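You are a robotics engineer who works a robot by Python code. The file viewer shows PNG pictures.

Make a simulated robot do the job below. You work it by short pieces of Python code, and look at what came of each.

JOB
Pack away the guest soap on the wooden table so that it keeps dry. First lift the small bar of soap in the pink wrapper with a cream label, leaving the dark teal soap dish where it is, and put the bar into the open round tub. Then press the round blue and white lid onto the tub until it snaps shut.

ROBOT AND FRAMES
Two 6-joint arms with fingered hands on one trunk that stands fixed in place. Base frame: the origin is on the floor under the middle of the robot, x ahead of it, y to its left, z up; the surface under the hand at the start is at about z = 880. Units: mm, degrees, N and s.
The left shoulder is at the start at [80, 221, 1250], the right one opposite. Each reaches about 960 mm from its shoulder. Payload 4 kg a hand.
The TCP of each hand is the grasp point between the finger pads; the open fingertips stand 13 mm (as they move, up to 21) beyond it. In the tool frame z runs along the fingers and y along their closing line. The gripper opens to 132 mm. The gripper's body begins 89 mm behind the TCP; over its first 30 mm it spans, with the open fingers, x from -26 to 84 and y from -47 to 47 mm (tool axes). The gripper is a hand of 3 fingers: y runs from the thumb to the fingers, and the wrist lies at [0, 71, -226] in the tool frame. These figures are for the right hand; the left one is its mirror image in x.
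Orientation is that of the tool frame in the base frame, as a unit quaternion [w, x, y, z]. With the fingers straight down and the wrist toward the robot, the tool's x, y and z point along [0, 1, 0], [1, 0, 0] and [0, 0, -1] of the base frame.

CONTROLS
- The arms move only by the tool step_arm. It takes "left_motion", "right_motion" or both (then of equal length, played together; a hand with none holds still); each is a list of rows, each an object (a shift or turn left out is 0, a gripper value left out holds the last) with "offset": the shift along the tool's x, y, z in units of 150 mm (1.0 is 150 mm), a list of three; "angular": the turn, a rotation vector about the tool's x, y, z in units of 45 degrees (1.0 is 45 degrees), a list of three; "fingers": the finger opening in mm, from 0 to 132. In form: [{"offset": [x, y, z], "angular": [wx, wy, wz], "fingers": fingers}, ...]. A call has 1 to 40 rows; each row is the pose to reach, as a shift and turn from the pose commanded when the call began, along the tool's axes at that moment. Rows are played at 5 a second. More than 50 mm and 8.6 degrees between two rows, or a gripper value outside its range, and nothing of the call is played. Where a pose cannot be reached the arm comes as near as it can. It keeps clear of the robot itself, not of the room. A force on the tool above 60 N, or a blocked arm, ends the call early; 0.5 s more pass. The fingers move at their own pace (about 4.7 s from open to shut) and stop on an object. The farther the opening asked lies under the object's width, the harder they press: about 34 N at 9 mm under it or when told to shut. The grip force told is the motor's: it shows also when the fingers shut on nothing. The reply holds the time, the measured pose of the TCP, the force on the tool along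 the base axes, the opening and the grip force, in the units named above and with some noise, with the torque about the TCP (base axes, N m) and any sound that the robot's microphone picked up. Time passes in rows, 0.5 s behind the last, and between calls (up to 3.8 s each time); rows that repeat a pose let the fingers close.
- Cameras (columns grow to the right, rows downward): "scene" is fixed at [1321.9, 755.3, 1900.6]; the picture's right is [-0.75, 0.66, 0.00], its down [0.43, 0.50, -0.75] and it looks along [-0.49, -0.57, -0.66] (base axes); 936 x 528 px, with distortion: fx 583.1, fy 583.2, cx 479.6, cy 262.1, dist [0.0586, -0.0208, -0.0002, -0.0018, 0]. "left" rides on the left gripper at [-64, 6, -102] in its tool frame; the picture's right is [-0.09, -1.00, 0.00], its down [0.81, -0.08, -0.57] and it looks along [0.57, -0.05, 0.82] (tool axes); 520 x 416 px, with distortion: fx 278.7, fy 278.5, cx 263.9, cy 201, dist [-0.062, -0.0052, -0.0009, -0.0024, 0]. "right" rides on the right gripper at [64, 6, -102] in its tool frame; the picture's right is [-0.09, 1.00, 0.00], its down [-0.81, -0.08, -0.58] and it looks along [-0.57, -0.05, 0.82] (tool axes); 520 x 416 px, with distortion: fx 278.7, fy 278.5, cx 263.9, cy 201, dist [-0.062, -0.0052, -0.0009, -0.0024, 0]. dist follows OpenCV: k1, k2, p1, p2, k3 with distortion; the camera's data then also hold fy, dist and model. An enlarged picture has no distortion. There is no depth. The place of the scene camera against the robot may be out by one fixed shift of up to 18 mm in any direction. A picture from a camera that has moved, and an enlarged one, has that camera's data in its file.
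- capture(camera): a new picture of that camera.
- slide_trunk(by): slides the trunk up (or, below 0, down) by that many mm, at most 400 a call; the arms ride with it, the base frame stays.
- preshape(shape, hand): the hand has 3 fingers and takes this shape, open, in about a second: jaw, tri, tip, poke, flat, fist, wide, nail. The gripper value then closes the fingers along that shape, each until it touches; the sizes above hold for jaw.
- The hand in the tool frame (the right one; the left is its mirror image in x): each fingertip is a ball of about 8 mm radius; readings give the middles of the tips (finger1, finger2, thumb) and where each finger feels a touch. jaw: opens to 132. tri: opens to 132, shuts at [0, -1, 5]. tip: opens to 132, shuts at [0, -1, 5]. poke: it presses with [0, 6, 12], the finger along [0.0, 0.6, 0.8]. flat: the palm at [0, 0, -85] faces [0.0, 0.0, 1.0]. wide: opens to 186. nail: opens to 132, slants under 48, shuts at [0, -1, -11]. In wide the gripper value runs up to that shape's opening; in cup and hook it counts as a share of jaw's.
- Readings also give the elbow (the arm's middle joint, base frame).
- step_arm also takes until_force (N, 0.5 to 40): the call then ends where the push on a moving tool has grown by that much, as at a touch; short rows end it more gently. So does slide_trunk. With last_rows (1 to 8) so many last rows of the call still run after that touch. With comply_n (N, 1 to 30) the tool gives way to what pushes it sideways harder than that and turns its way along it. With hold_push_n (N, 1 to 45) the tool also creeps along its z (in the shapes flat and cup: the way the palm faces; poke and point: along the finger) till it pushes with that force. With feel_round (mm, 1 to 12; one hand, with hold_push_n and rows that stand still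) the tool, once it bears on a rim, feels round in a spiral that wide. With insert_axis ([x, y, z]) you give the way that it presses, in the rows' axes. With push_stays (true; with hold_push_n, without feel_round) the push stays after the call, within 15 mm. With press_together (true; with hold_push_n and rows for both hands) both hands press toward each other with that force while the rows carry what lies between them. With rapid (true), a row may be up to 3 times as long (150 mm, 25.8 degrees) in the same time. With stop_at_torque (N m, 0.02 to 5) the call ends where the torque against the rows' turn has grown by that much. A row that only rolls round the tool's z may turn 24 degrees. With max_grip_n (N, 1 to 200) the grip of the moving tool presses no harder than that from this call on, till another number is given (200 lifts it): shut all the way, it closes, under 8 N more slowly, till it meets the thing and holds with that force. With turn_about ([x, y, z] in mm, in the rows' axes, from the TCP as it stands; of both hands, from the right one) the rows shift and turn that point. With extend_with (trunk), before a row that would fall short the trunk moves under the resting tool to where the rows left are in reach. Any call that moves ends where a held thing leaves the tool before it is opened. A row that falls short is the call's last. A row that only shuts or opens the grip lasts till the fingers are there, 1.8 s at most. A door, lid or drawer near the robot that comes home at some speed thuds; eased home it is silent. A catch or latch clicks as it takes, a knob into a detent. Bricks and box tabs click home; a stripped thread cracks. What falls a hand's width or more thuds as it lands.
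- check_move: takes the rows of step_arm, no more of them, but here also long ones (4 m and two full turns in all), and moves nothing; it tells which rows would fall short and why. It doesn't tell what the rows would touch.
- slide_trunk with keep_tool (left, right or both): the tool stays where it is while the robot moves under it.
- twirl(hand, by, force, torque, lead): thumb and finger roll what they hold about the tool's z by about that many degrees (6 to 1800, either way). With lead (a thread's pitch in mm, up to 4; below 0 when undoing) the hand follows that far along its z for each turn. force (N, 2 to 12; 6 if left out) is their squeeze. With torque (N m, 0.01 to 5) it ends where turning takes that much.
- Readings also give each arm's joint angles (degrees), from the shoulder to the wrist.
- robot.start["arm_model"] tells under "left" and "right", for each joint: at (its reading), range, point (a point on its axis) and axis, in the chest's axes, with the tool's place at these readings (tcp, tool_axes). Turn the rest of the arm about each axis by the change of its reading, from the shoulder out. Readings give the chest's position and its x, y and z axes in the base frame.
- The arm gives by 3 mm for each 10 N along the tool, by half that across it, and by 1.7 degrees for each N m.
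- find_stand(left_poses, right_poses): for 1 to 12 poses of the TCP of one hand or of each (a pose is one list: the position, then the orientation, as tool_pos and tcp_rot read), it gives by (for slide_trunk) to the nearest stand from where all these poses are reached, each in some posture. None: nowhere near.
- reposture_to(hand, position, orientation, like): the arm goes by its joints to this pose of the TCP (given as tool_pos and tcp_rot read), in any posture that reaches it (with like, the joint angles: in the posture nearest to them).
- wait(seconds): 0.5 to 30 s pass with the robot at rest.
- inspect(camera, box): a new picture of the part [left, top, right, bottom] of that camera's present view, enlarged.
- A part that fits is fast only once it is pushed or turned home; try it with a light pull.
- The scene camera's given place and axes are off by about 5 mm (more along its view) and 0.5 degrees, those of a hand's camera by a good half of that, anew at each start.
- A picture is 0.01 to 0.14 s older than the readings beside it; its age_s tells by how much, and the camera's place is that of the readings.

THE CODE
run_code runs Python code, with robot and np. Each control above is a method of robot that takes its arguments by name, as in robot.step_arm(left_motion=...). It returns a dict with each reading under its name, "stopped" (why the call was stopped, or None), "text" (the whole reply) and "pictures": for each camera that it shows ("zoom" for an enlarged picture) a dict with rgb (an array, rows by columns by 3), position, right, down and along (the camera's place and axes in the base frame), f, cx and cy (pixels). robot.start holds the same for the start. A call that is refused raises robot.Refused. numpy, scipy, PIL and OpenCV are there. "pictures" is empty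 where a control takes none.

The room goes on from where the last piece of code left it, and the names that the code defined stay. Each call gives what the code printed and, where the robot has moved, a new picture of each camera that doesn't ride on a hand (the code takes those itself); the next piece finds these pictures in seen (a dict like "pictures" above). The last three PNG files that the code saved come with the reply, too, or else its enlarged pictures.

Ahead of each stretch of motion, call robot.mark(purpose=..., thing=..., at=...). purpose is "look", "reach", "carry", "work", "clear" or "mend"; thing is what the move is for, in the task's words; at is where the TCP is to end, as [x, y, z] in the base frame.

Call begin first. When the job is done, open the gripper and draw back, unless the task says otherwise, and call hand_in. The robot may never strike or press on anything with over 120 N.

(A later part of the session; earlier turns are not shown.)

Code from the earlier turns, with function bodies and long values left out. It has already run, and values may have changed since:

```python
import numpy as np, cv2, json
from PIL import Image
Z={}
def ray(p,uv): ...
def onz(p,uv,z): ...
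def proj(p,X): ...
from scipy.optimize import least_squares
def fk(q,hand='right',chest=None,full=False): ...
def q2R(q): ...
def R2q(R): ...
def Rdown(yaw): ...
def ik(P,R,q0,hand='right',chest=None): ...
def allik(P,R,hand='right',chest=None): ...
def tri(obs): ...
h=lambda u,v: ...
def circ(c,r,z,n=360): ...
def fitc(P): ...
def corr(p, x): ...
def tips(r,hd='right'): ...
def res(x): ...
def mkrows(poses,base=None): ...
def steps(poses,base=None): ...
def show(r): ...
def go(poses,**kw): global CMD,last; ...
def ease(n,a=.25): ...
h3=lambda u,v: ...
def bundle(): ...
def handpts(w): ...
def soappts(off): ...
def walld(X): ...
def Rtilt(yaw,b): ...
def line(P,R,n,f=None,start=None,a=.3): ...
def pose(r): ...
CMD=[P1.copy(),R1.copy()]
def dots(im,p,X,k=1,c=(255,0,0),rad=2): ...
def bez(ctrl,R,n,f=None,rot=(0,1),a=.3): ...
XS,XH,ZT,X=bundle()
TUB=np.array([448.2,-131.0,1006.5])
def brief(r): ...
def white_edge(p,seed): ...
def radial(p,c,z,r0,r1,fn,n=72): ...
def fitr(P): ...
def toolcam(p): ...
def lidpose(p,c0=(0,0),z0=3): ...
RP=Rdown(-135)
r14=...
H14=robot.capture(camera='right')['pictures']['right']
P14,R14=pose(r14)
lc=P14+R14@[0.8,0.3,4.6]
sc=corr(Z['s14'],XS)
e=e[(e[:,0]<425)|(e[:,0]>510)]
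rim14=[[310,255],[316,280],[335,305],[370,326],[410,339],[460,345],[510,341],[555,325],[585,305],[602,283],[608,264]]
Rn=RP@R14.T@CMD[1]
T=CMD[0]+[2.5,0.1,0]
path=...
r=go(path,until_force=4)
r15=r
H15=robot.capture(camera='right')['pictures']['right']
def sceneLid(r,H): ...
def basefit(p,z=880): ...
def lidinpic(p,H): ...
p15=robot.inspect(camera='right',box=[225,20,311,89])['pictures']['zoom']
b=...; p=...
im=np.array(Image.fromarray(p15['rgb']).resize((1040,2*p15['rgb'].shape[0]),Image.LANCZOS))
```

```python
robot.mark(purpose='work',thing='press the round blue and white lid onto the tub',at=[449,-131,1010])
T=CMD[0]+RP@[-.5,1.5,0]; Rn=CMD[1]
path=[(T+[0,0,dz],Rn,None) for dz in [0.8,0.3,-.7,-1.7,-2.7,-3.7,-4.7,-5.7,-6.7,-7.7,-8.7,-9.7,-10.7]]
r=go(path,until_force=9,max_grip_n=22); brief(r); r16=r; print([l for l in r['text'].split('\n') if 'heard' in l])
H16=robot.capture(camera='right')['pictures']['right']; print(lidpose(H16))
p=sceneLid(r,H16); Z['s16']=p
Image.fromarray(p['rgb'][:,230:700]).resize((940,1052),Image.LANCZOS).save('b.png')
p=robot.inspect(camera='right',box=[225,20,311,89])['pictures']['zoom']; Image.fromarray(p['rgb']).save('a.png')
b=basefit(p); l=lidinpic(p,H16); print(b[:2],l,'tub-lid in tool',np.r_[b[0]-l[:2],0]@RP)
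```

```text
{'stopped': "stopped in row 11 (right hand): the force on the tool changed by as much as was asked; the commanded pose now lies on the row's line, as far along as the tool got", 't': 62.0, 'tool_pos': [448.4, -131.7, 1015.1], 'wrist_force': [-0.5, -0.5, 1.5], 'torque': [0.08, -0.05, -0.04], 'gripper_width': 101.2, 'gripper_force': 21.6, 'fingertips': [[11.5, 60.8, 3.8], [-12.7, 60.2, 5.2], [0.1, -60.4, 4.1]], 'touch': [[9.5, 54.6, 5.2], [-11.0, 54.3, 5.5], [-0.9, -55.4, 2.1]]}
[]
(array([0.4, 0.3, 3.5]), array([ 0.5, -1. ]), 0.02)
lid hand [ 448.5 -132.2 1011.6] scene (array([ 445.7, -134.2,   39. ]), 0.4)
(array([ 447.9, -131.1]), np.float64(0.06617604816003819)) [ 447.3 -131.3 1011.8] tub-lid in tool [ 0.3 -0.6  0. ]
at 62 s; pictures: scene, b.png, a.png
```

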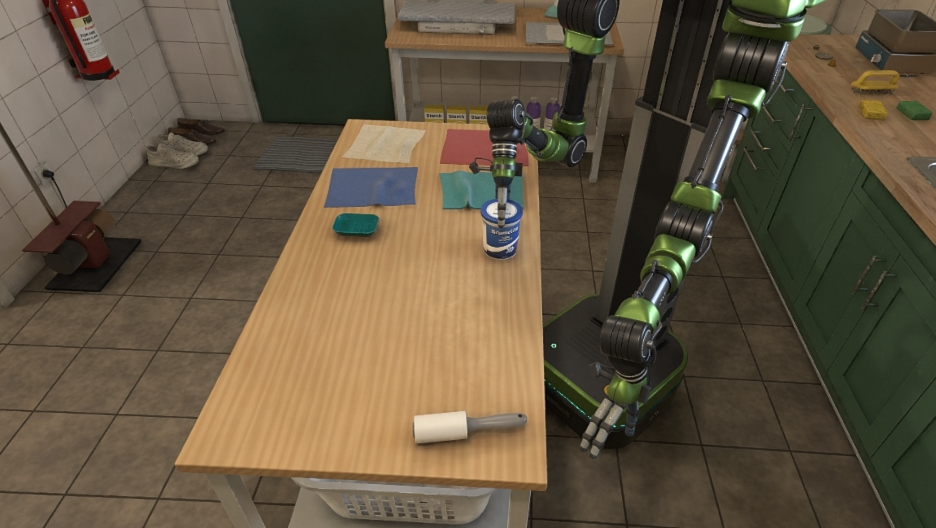

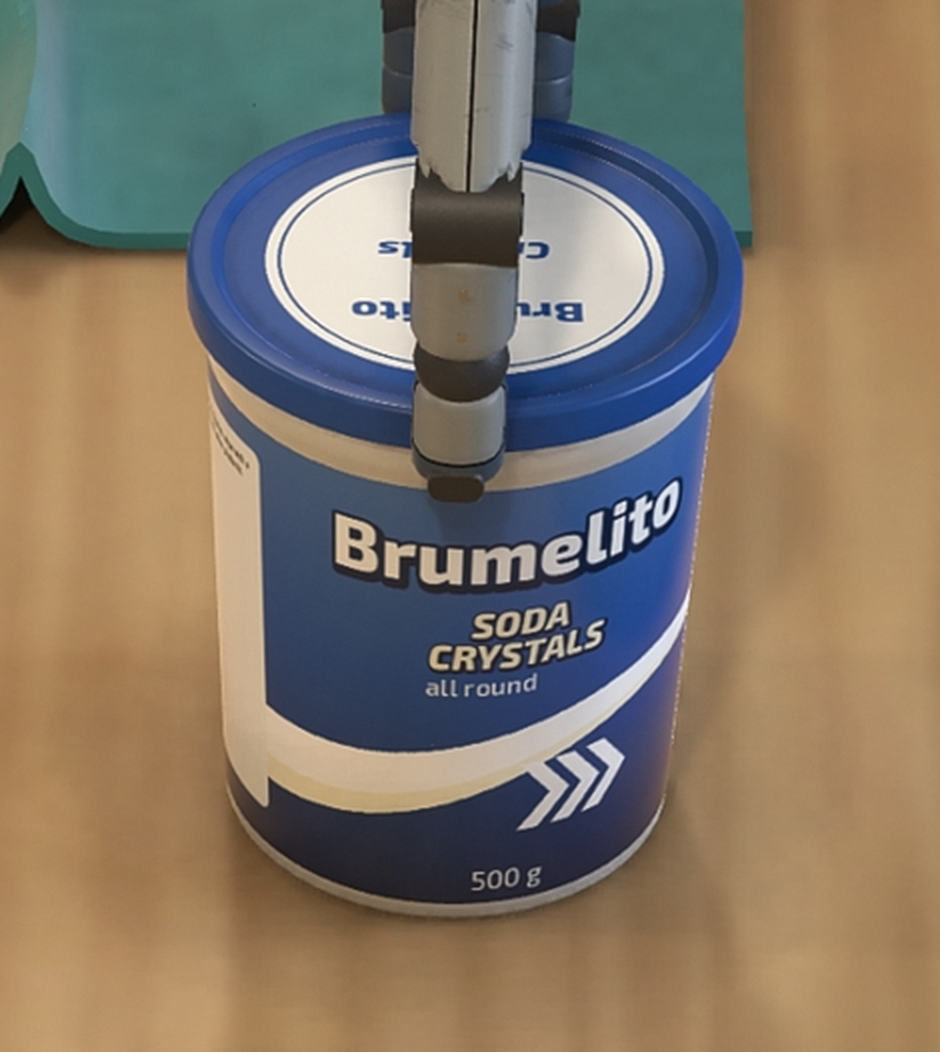

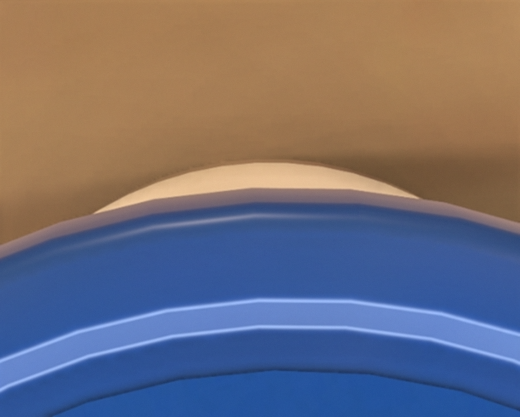

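```python
T=CMD[0]+RP@[.2,-.5,0]
r=go([(T,CMD[1],None)]*7,hold_push_n=25); print('\n'.join(l for l in r['text'].split('\n') if not l.startswith('left'))); r17=r
H17=robot.capture(camera='right')['pictures']['right']; print(lidpose(H17))
p=sceneLid(r,H17); Z['s17']=p
Image.fromarray(p['rgb'][:,230:700]).resize((940,1052),Image.LANCZOS).save('b.png')
Image.fromarray(H17['rgb']).resize((1040,832),Image.LANCZOS).save('a.png')
```

```text
t: 63.5
right_tool_pos: [447.4, -130.7, 1011.1]
right_tcp_rot: [-0.009, 0.924, -0.383, 0.002]
right_wrist_force: [0.7, -0.6, 22.5]
right_mean force: [0.37, -1.31, 18.17]
right_torque: [0.27, -0.21, -0.08]
right_gripper_width: 100.0
right_gripper_force: 21.9
right_shape: jaw
right_fingertips: [[11.5, 60.8, 3.8], [-12.7, 60.2, 5.2], [0.1, -60.4, 4.1]]
right_touch: [[9.6, 54.7, 3.3], [-11.1, 54.8, 4.1], [-0.8, -54.1, 3.5]]
right_joint angles: [-6.5, -0.8, 0.0, 131.6, -155.7, 96.0, -28.2]
right_elbow: [111.7, -218.4, 1036.2]
right joints allow a turn about the tool's z of: [10.0, -40.0]
trunk travel left (down, up): [-668.0, 172.0]
chest position: [1.8, 0.5, 1417.2]
chest axes: [[1.0, 0.0, -0.0009], [0.0, 1.0, -0.001], [0.0009, 0.001, 1.0]]
(array([ 0.3,  0.7, -0.1]), array([ 0.9, -2.7]), 0.03)
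lid hand [ 447.1 -131.4 1011.2] scene (array([ 447.4, -132.2,   38.7]), 0.59)
at 64 s; pictures: scene, b.png, a.png
```

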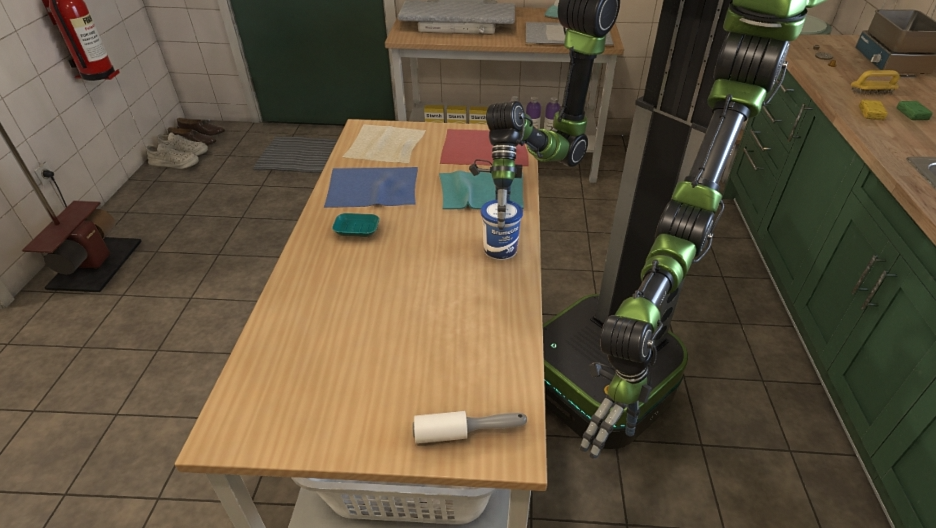

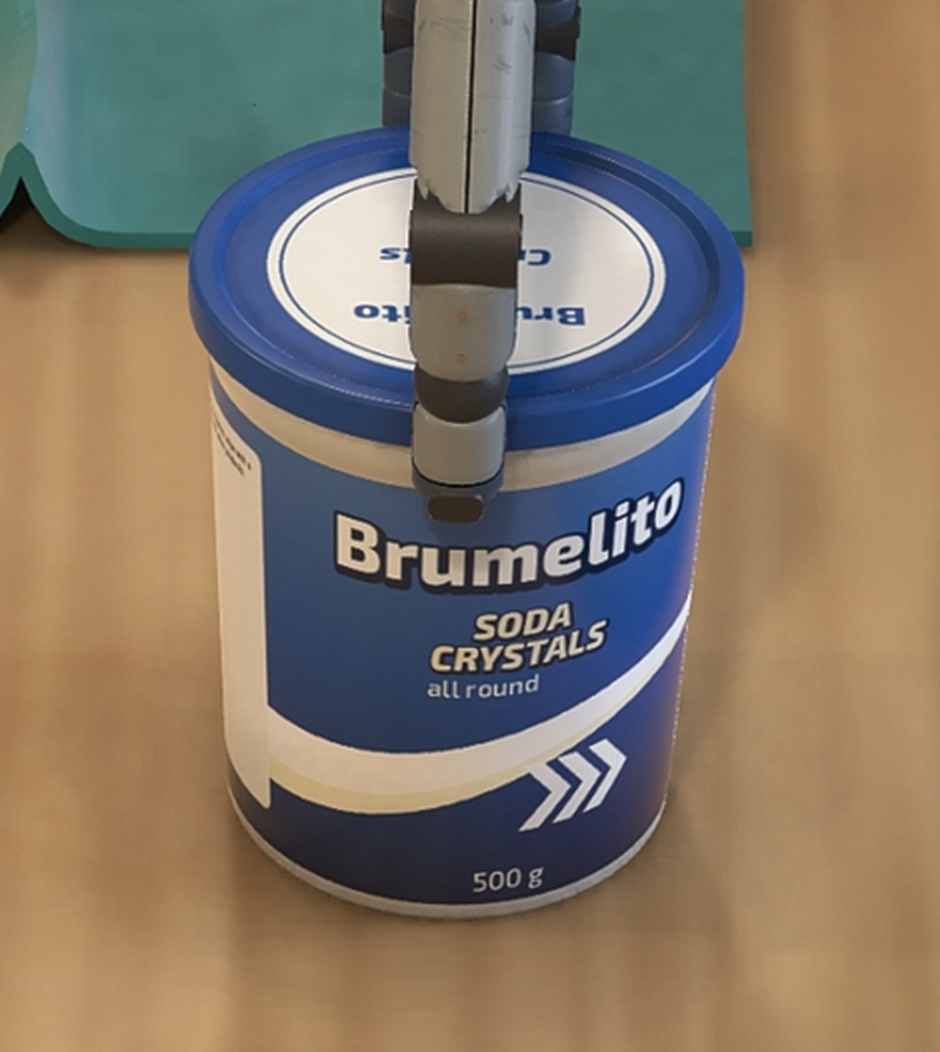

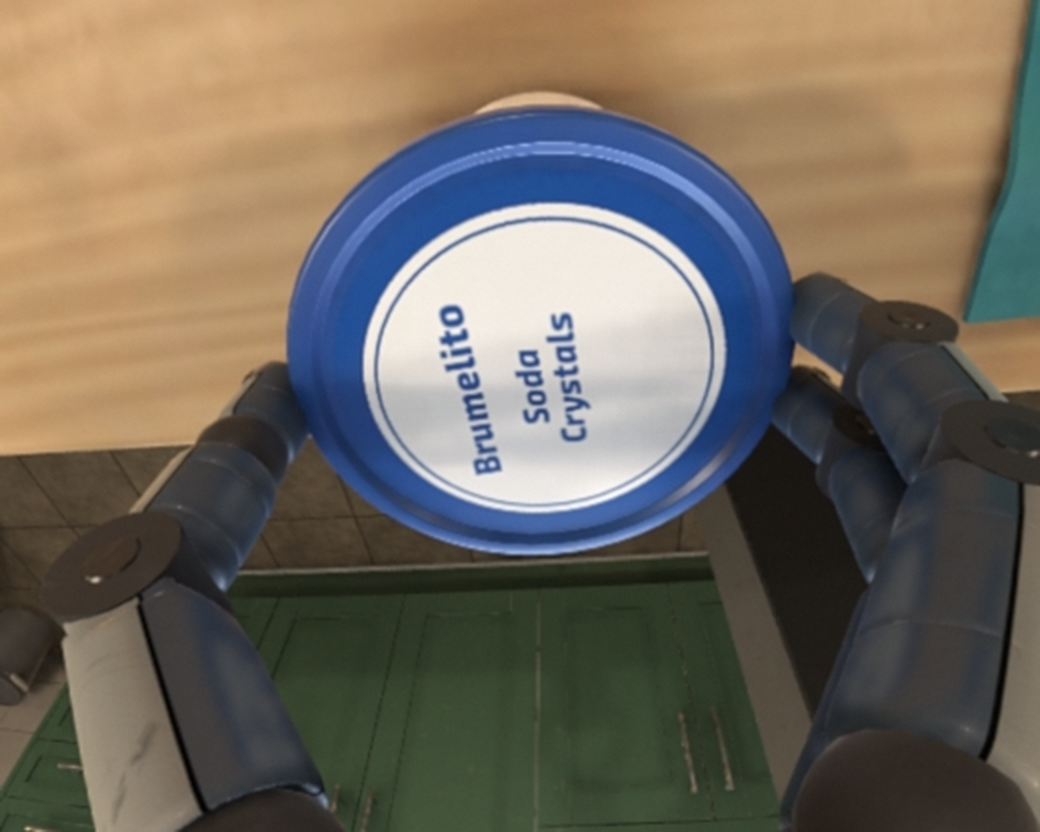

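```python
def lidworld(r,H):
    P,R=pose(r); c,t,e=lidpose(H,z0=1.5); n=R@np.r_[np.radians(t),1]; n=RP.T@n
    print('lid in tool',c,t,e,'| world',P+R@c,'tilt',np.degrees(n[:2]),'tool tilt',np.degrees((RP.T@R[:,2])[:2]))
for rr,H in[(r15,H15),(r16,H16),(r17,H17)]: lidworld(rr,H)
r=robot.wait(seconds=0.5); brief(r); H18=robot.capture(camera='right')['pictures']['right']; lidworld(r,H18); r18=r
p=robot.inspect(camera='right',box=[225,20,311,89])['pictures']['zoom']
b=basefit(p); l=lidinpic(p,H18); print(b[:2],l,'tub-lid in tool',np.r_[b[0]-l[:2],0]@RP)
print(robot.check_move(right_motion=[{'offset':[0,0,0]}])['text'],tips(r))
```

```text
lid in tool [0.8 0.3 4.3] [ 0.3 -0. ] 0.02 | world [ 450.4 -130.9 1013.3] tilt [ 0.3 -0. ] tool tilt [0. 0.]
lid in tool [0.5 0.3 3.5] [ 0.4 -1.1] 0.03 | world [ 448.5 -132.2 1011.6] tilt [ 0.6 -1.8] tool tilt [ 0.2 -0.7]
lid in tool [ 0.2  0.7 -0.1] [ 0.9 -2.6] 0.03 | world [ 447.  -131.4 1011.2] tilt [ 0.7 -3.7] tool tilt [-0.2 -1. ]
{'stopped': None, 't': 64.0, 'tool_pos': [447.5, -130.8, 1010.9], 'wrist_force': [0.1, -0.5, 21.5], 'mean force': [0.23, -0.85, 21.39], 'torque': [0.17, -0.2, -0.04], 'gripper_width': 99.9, 'gripper_force': 21.7, 'fingertips': [[11.5, 60.8, 3.8], [-12.7, 60.2, 5.2], [0.1, -60.4, 4.1]], 'touch': [[9.9, 54.8, 3.8], [-10.8, 54.7, 3.9], [-1.1, -54.1, 3.1]]}
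lid in tool [ 0.2  0.8 -0.4] [ 1.  -2.8] 0.03 | world [ 447.1 -131.5 1011.3] tilt [ 0.9 -3.6] tool tilt [-0.1 -0.7]
(array([ 447.5, -130.4]), np.float64(0.06522271816909608)) [ 446.8 -131.2 1010.8] tub-lid in tool [-0.1 -1.1  0. ]
every row is in reach
right fingertips at the last pose, as now bent (base frame): [[414.0, -182.0, 996.0], [397.0, -165.0, 996.0], [490.0, -89.0, 997.0]] [[ 412.7 -181.9 1006.3]
 [ 396.  -164.4 1005. ]
 [ 490.3  -88.1 1007.6]]
at 64 s; pictures: scene, 127_zoom.png
```

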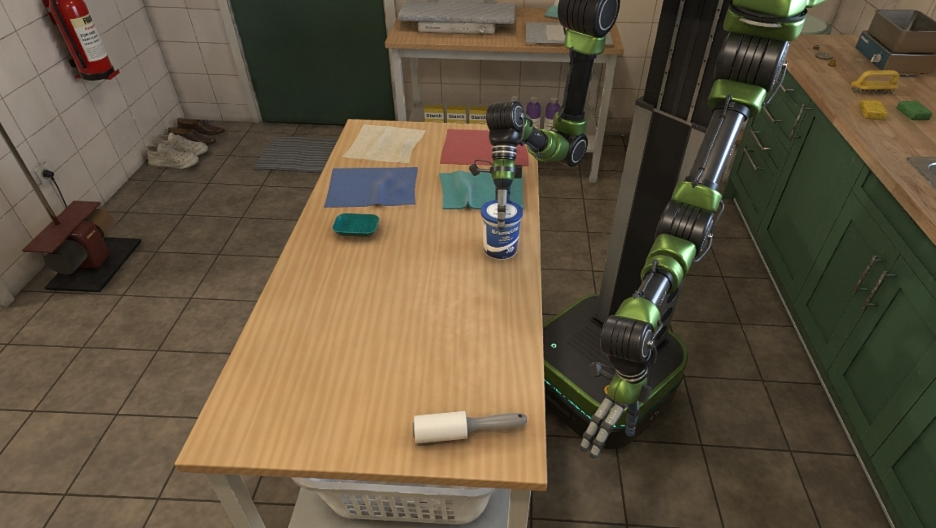

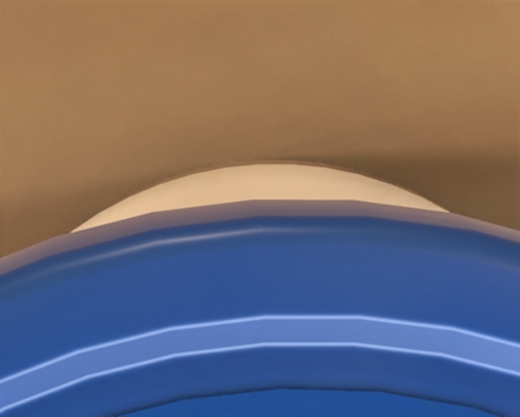

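```python
def rel(rows,**kw):
    r=robot.step_arm(right_motion=[dict(offset=[x/150 for x in w[:3]],**({'fingers':w[3]} if len(w)>3 else {})) for w in rows],**kw)
    brief(r); print([l for l in r['text'].split('\n') if 'heard' in l]); return r
def look(r):
    H=robot.capture(camera='right')['pictures']['right']; lidworld(r,H)
    p=robot.inspect(camera='right',box=[225,20,311,89])['pictures']['zoom']
    b=basefit(p); l=lidinpic(p,H); d=np.r_[b[0]-l[:2],0]@RP; print(b[:2],l,'tub-lid in tool',d)
    p=robot.inspect(camera='scene',box=[455,190,550,270])['pictures']['zoom']
    Image.fromarray(p['rgb'][:,230:700]).resize((940,1052),Image.LANCZOS).save('b.png')
    return d,H,p
robot.mark(purpose='work',thing='centre the lid on the tub and press it on',at=[448.5,-130.3,1008])
r=rel([(0,0,-5),(0,0,-10),(0,-.3,-12.3),(0,-1.4,-12.3)])
d,H19,_=look(r)
```

```text
{'stopped': None, 't': 65.2, 'tool_pos': [448.2, -129.6, 1014.0], 'wrist_force': [-0.2, -0.5, -0.5], 'torque': [-0.02, 0.02, 0.0], 'gripper_width': 100.1, 'gripper_force': 21.7, 'fingertips': [[11.5, 60.8, 3.8], [-12.7, 60.2, 5.2], [0.1, -60.4, 4.1]], 'touch': [[9.9, 54.8, 4.2], [-10.9, 54.9, 4.2], [-0.9, -54.3, 3.2]]}
[]
lid in tool [0.2 0.7 1.7] [ 0.5 -2.5] 0.03 | world [ 447.8 -130.2 1012.3] tilt [ 0.1 -2.4] tool tilt [-0.3  0.1]
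(array([ 447.7, -129.8]), np.float64(0.031729189782048195)) [ 447.3 -129.8 1012.1] tub-lid in tool [ 0.3 -0.3  0. ]
at 65 s; pictures: scene, b.png
```

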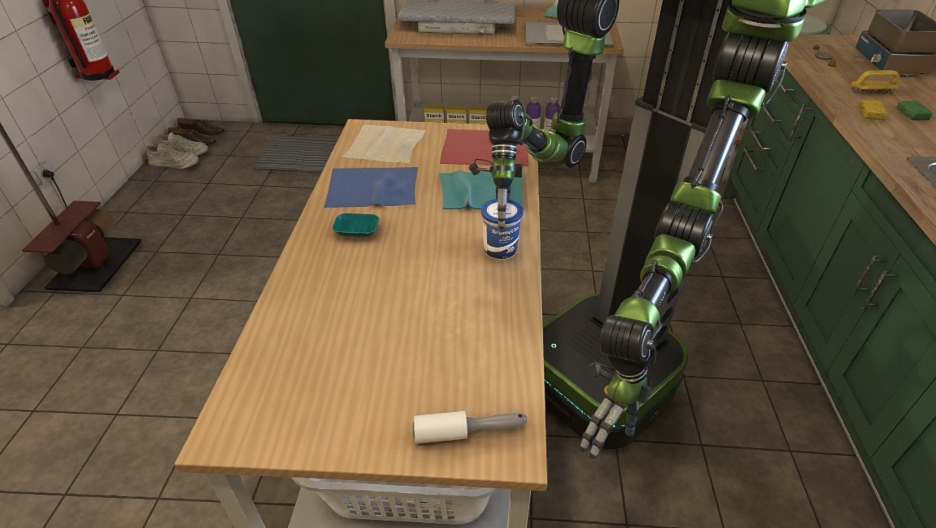

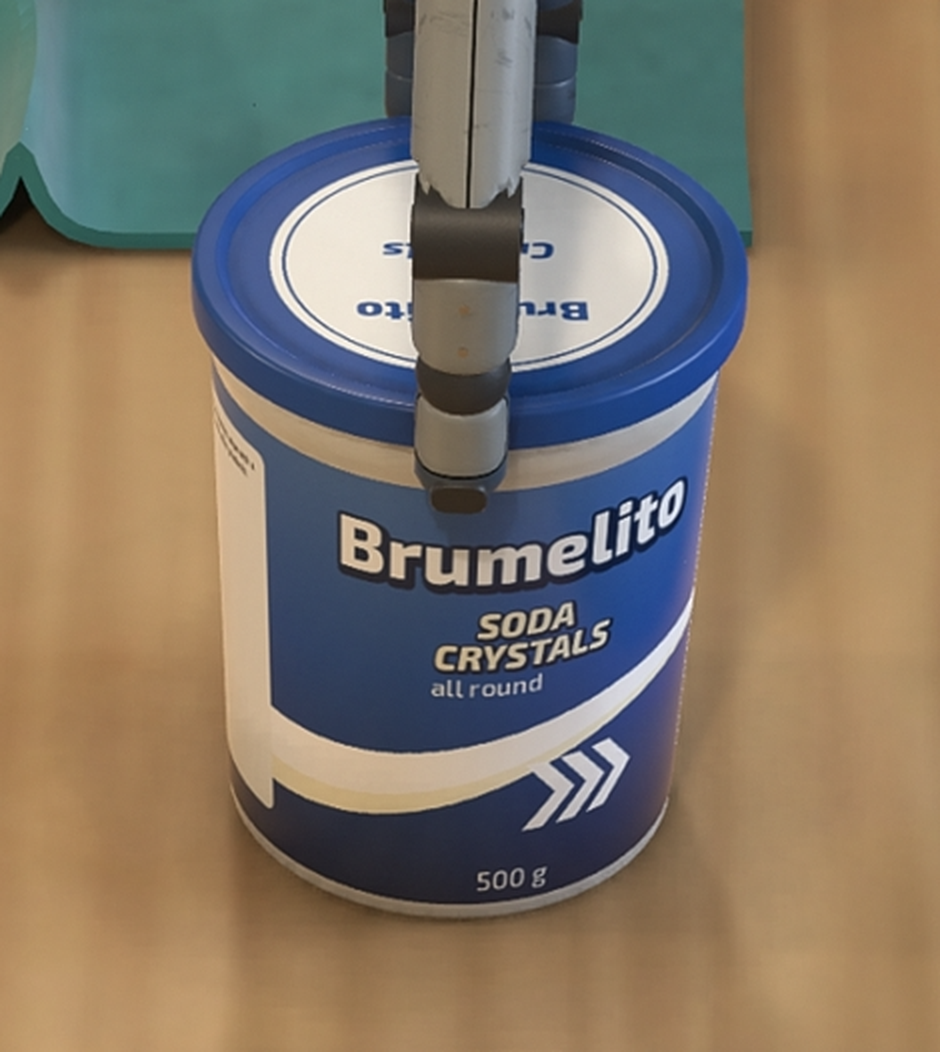

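```python
rows=[(0.2,-.7,0,0),(0.2,-.8,.8,-.8),(0.2,-.8,1.6,-1.6),(0.2,-.8,2.4,-2.4)]+[(0.2,-.8,z,-2.8) for z in np.arange(3.4,13,1)]
r=robot.step_arm(right_motion=[dict(offset=[x/150 for x in w[:3]],angular=[w[3]/45,0,0]) for w in rows],until_force=8)
brief(r); print([l for l in r['text'].split('\n') if 'heard' in l]); r20=r
d,H20,_=look(r)
```

```text
{'stopped': "stopped in row 12 (right hand): the force on the tool changed by as much as was asked; the commanded pose now lies on the row's line, as far along as the tool got", 't': 68.0, 'tool_pos': [450.2, -130.3, 1009.1], 'wrist_force': [-1.9, 0.7, 2.9], 'torque': [0.02, -0.05, -0.02], 'gripper_width': 100.0, 'gripper_force': 22.2, 'fingertips': [[11.5, 60.8, 3.8], [-12.7, 60.2, 5.2], [0.1, -60.4, 4.1]], 'touch': [[10.4, 54.4, 3.8], [-11.2, 55.2, 3.9], [-1.2, -52.9, 2.7]]}
[]
lid in tool [-0.1  0.8  1.3] [ 0.6 -2.5] 0.02 | world [ 449.5 -130.8 1007.8] tilt [0.4 0.2] tool tilt [-0.2  2.7]
(array([ 448.7, -130.1]), np.float64(0.06021085908545132)) [ 449.6 -129.8 1008.8] tub-lid in tool [-0.4  0.8  0. ]
at 68 s; pictures: scene, b.png
```

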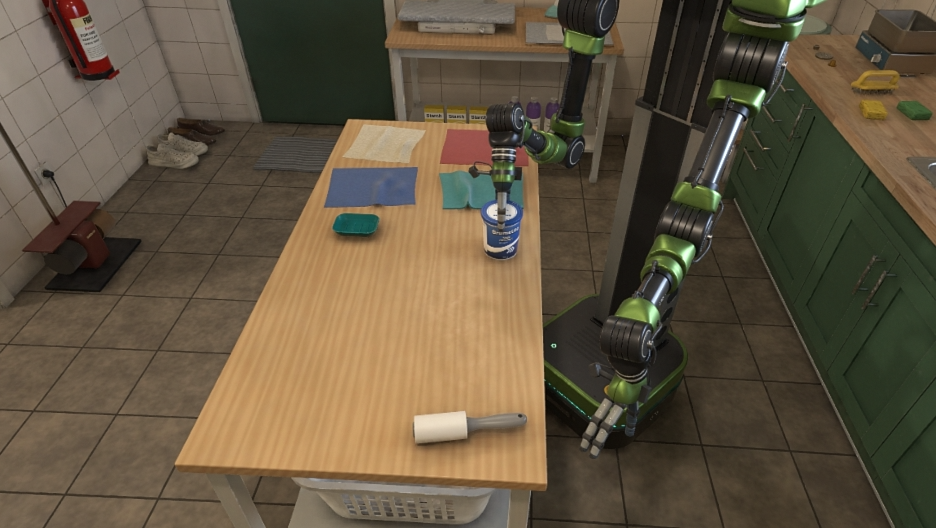

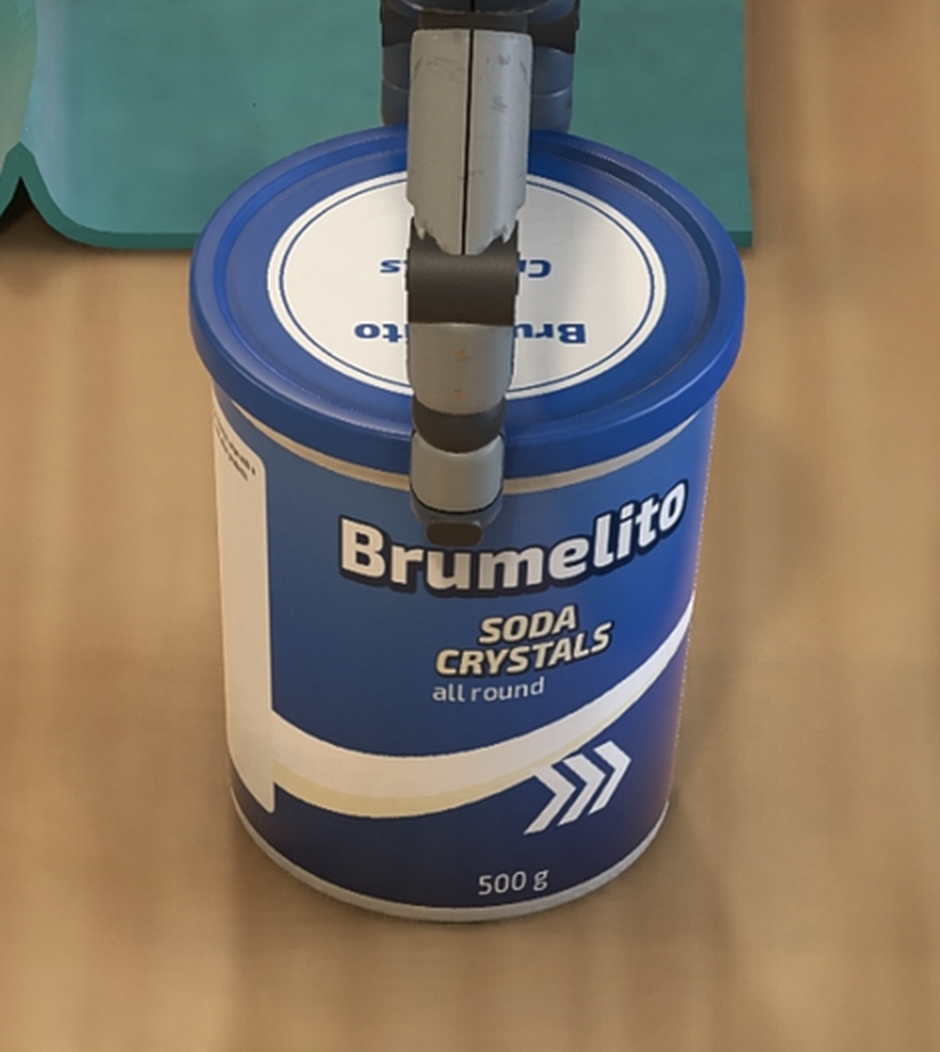

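```python
robot.mark(purpose='work',thing='press the round blue and white lid until it snaps shut',at=[449.7,-130.5,1005])
_,R20=pose(r20); dn=R20.T@[0,0,-1.]
r=rel([tuple(dn*z+np.array([-.4,.5,0])) for z in np.arange(1.5,20,1.5)],until_force=24); r21=r
d,H21,_=look(r)
```

```text
{'stopped': "stopped in row 11 (right hand): the force on the tool changed by as much as was asked; the commanded pose now lies on the row's line, as far along as the tool got", 't': 70.8, 'tool_pos': [449.8, -129.1, 1007.3], 'wrist_force': [-0.8, 0.8, 6.0], 'torque': [-0.01, 0.01, -0.03], 'gripper_width': 99.3, 'gripper_force': 22.0, 'fingertips': [[12.1, 61.3, 4.1], [-11.5, 61.1, 4.5], [0.1, -60.4, 4.1]], 'touch': [[10.1, 56.4, 4.6], [-10.6, 54.5, 4.5], [-1.2, -54.0, 3.2]], 'heard': 'snap'}
['heard: snap']
lid in tool [-0.3  1.   0.1] [ 0.2 -2.3] 0.03 | world [ 448.9 -129.6 1007.2] tilt [0.4 0.2] tool tilt [0.2 2.5]
(array([ 447.8, -130. ]), np.float64(0.0618525082775605)) [ 447.9 -129.7 1007.4] tub-lid in tool [0.1 0.2 0. ]
at 71 s; pictures: scene, b.png
```

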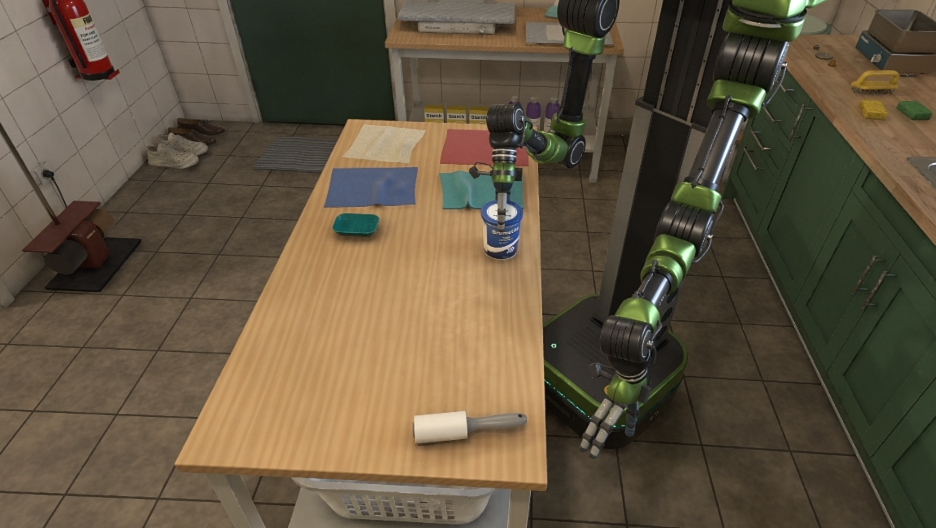

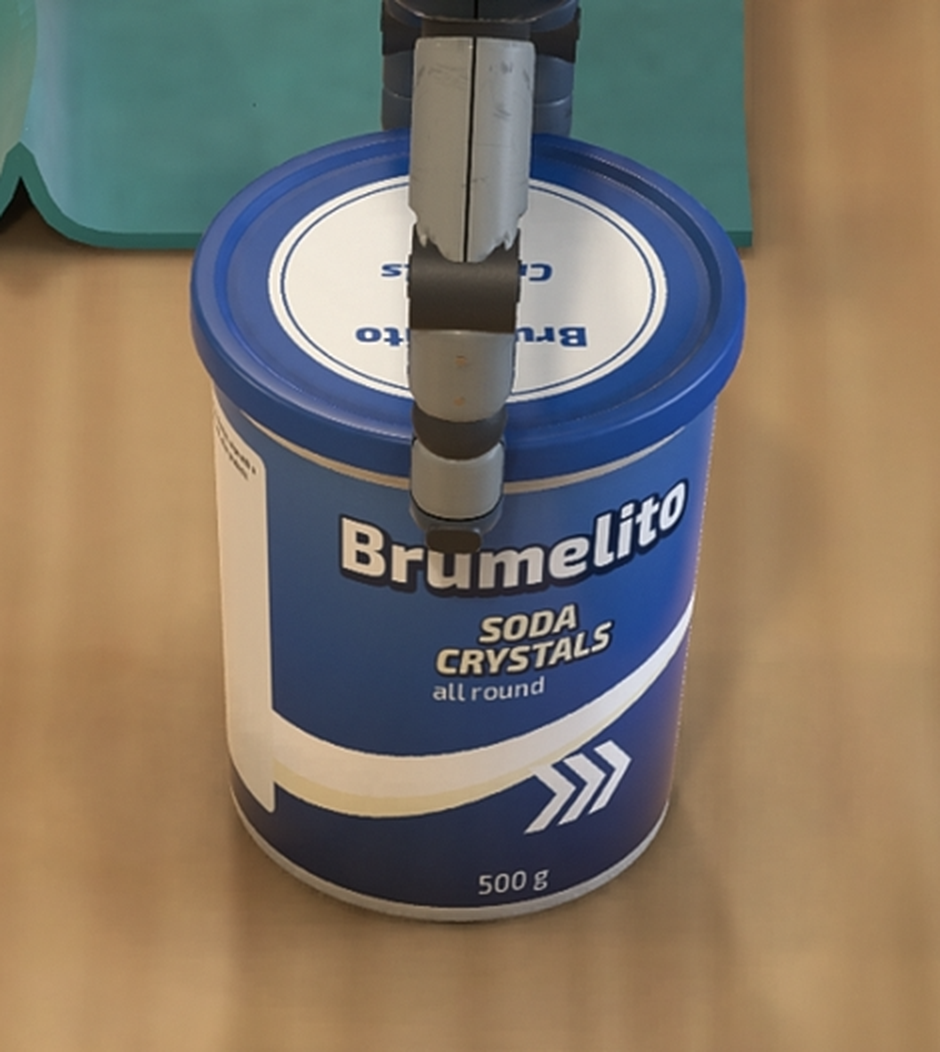

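```python
robot.mark(purpose='work',thing='check the lid with a light pull',at=[449.8,-129.1,1041])
_,R21=pose(r21); dn=R21.T@[0,0,-1.]
r=rel([tuple(-dn*37*u) for u in ease(9)],until_force=15); r22=r
H22=robot.capture(camera='right')['pictures']['right']; lidworld(r,H22)
p=robot.inspect(camera='scene',box=[455,178,550,270])['pictures']['zoom']
Image.fromarray(p['rgb'][:,230:700]).resize((940,1052),Image.LANCZOS).save('b.png')
p=robot.inspect(camera='scene',box=[470,232,532,267])['pictures']['zoom']
im=p['rgb'].copy(); dots(im,corr(p,XS),circ([447.8,-130.5],45.8,ZT,48),1,rad=1); Image.fromarray(im).save('a.png')
```

```text
{'stopped': None, 't': 73.0, 'tool_pos': [448.7, -129.4, 1043.1], 'wrist_force': [0.0, -0.1, -2.0], 'torque': [0.0, -0.03, -0.03], 'gripper_width': 99.4, 'gripper_force': 22.4, 'fingertips': [[12.1, 61.3, 4.1], [-11.5, 61.1, 4.5], [0.1, -60.4, 4.1]], 'touch': [[10.4, 56.5, 3.9], [-10.1, 54.7, 3.7], [-1.2, -53.6, 3.2]]}
[]
lid in tool [-0.1  0.9  1. ] [ 0.1 -2.4] 0.03 | world [ 447.9 -130.  1042.1] tilt [-0.1  0.5] tool tilt [-0.2  2.9]
at 73 s; pictures: scene, b.png, a.png
```

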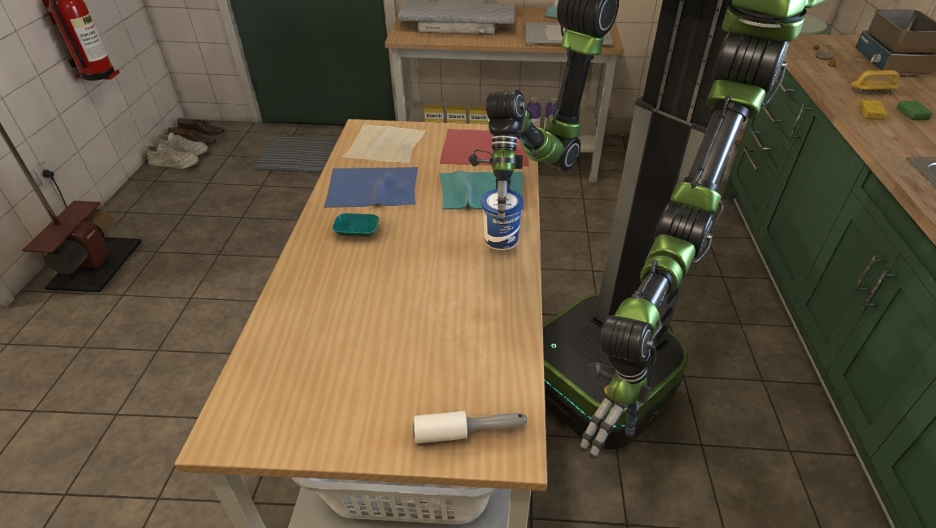

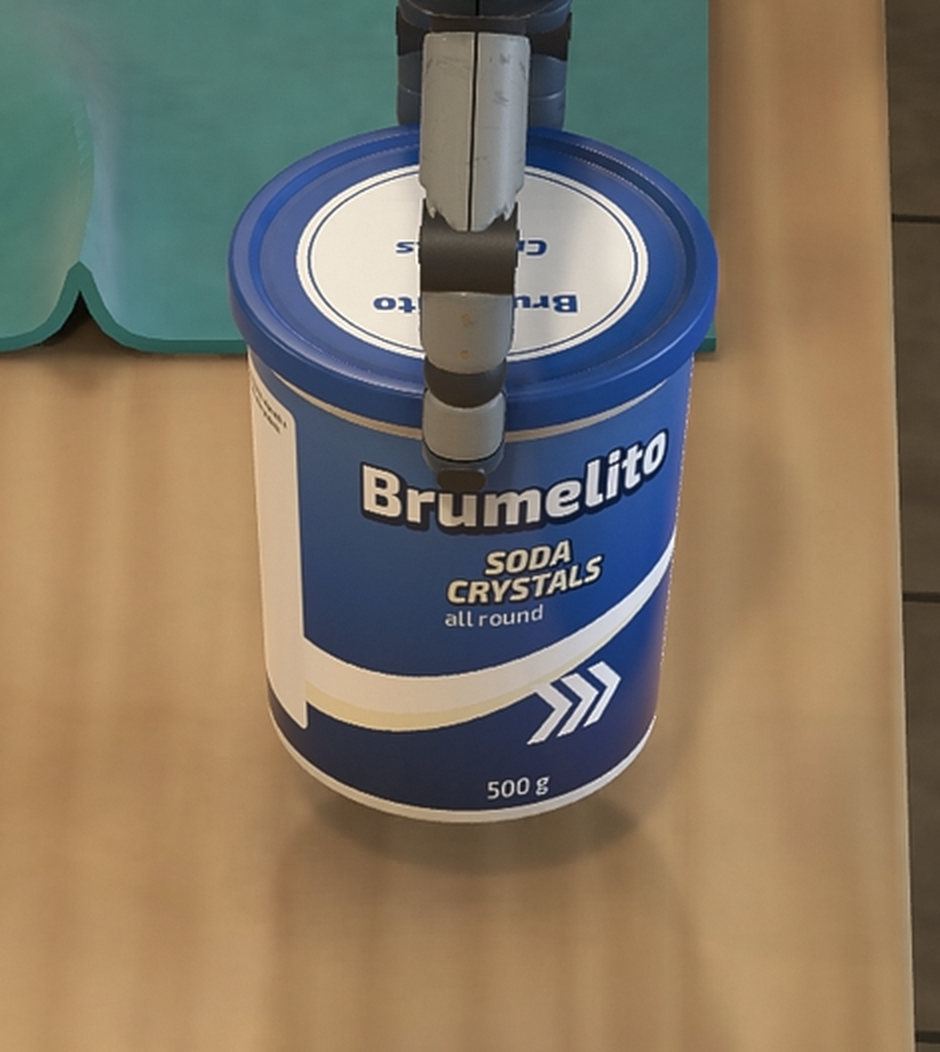

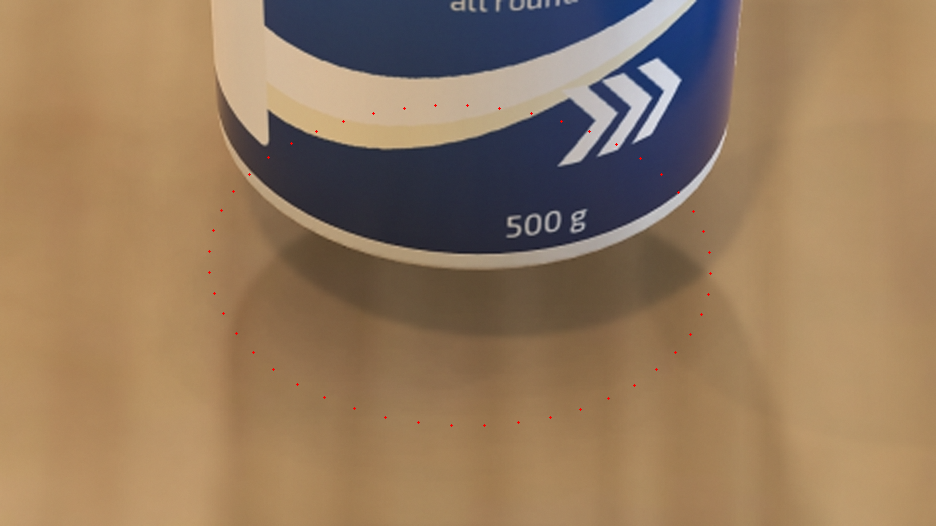

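```python
robot.mark(purpose='carry',thing='set the closed tub back on the table',at=[449,-129.5,1008])
r=rel([tuple(dn*z) for z in [2,6,11,16,21,26,29.5,32,34,35.5,37,38.5,40]],until_force=3.5)
if r['stopped'] and r['right_tool_pos'][2]<1011:
    CMD=list(pose(r)); END=np.array([545,-260,1125.])
    robot.mark(purpose='clear',thing='closed tub',at=END.tolist())
    path=[(CMD[0],CMD[1],124)]+bez([CMD[0]+[0,0,65],CMD[0]+[10,-10,90],END],RP,13,f=lambda u,i:132,rot=(.2,1))
    c=robot.check_move(right_motion=mkrows(path))['text']; print(c,steps(path).max(0)); print(np.array([p[0] for p in path]))
    if 'every row' in c:
        r=go(path); brief(r)
p=robot.inspect(camera='scene',box=[455,190,550,270])['pictures']['zoom']
Image.fromarray(p['rgb'][:,230:700]).resize((940,1052),Image.LANCZOS).save('b.png')
p=robot.inspect(camera='scene',box=[320,200,392,250])['pictures']['zoom']
Image.fromarray(np.vstack([p['rgb'],Z['soap']['rgb']])).save('a.png')
Image.fromarray(robot.capture(camera='right')['pictures']['right']['rgb']).resize((1040,832),Image.LANCZOS).save('c.png')
```

```text
{'stopped': "stopped in row 12 (right hand): the force on the tool changed by as much as was asked; the commanded pose now lies on the row's line, as far along as the tool got", 't': 76.0, 'tool_pos': [448.7, -130.9, 1008.7], 'wrist_force': [-1.0, -1.0, 0.6], 'torque': [0.0, -0.02, 0.03], 'gripper_width': 99.4, 'gripper_force': 21.4, 'fingertips': [[12.1, 61.3, 4.1], [-11.5, 61.1, 4.5], [0.1, -60.4, 4.1]], 'touch': [[10.0, 55.6, 4.0], [-11.1, 56.0, 4.7], [-1.4, -53.7, 2.8]]}
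[]
every row is in reach
right fingertips at the last pose, as now bent (base frame): [[510.0, -311.0, 1121.0], [493.0, -294.0, 1121.0], [587.0, -217.0, 1122.0]] [22.   0.5]
[[ 448.7 -130.9 1008.7]
 [ 448.7 -130.9 1013.1]
 [ 449.  -131.2 1025.5]
 [ 450.5 -133.  1043.9]
 [ 455.2 -138.8 1064. ]
 [ 464.  -150.1 1080.6]
 [ 475.1 -164.8 1092.5]
 [ 487.2 -181.  1101.2]
 [ 499.7 -197.9 1108. ]
 [ 512.3 -215.  1113.6]
 [ 524.7 -232.  1118.3]
 [ 535.3 -246.7 1122. ]
 [ 542.5 -256.5 1124.2]
 [ 545.  -260.  1125. ]]
{'stopped': None, 't': 80.2, 'tool_pos': [543.8, -257.4, 1125.8], 'wrist_force': [-0.6, -0.1, 0.0], 'torque': [-0.03, 0.05, 0.02], 'gripper_width': 131.7, 'gripper_force': 0.0, 'fingertips': [[12.3, 74.7, 5.3], [-11.9, 73.7, 5.2], [-0.4, -74.7, 3.6]]}
at 80 s; pictures: scene, b.png, a.png, c.png
```

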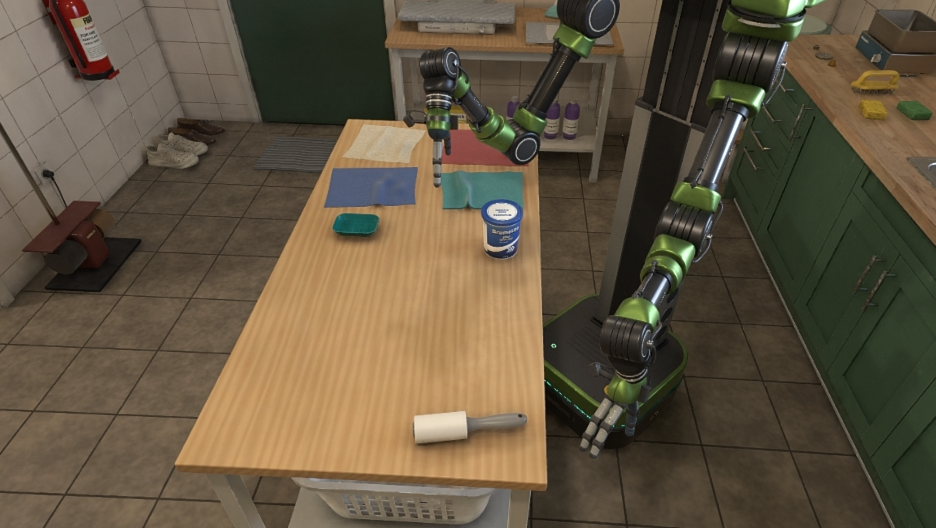

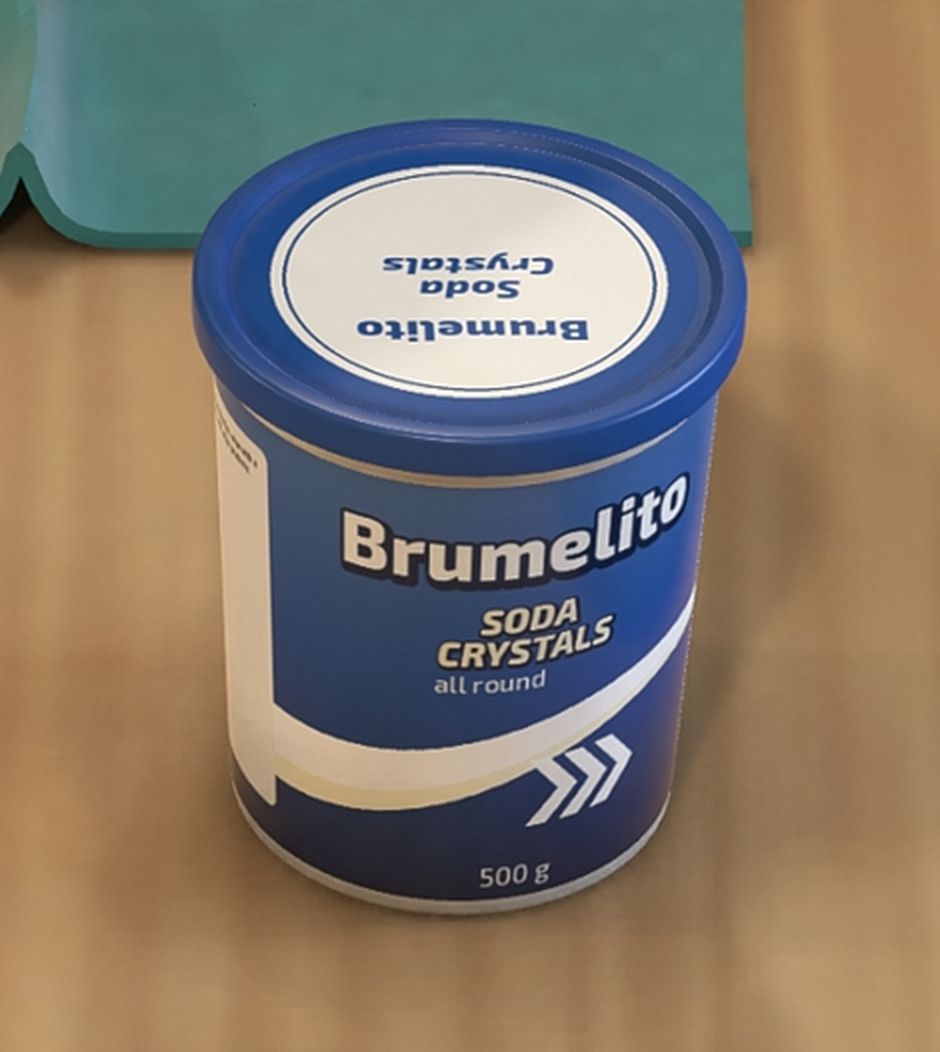

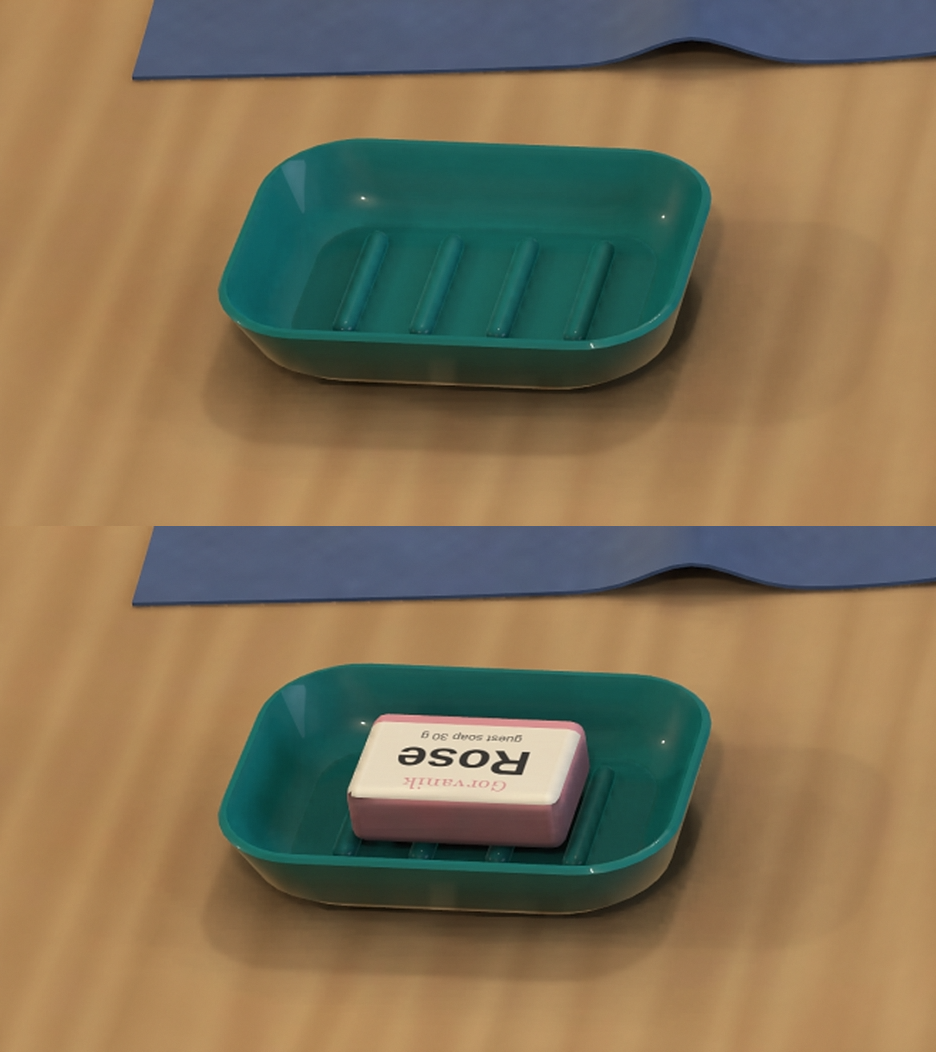

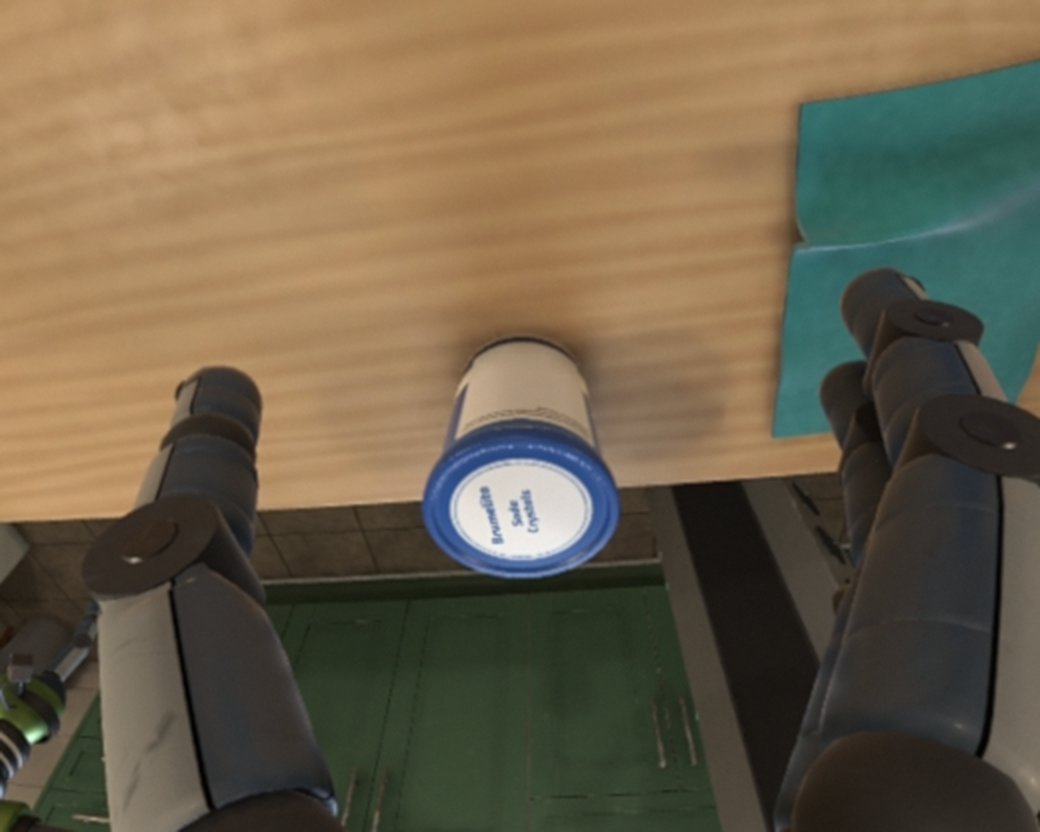

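Request:
hand_in()

```text
Handed in.
```

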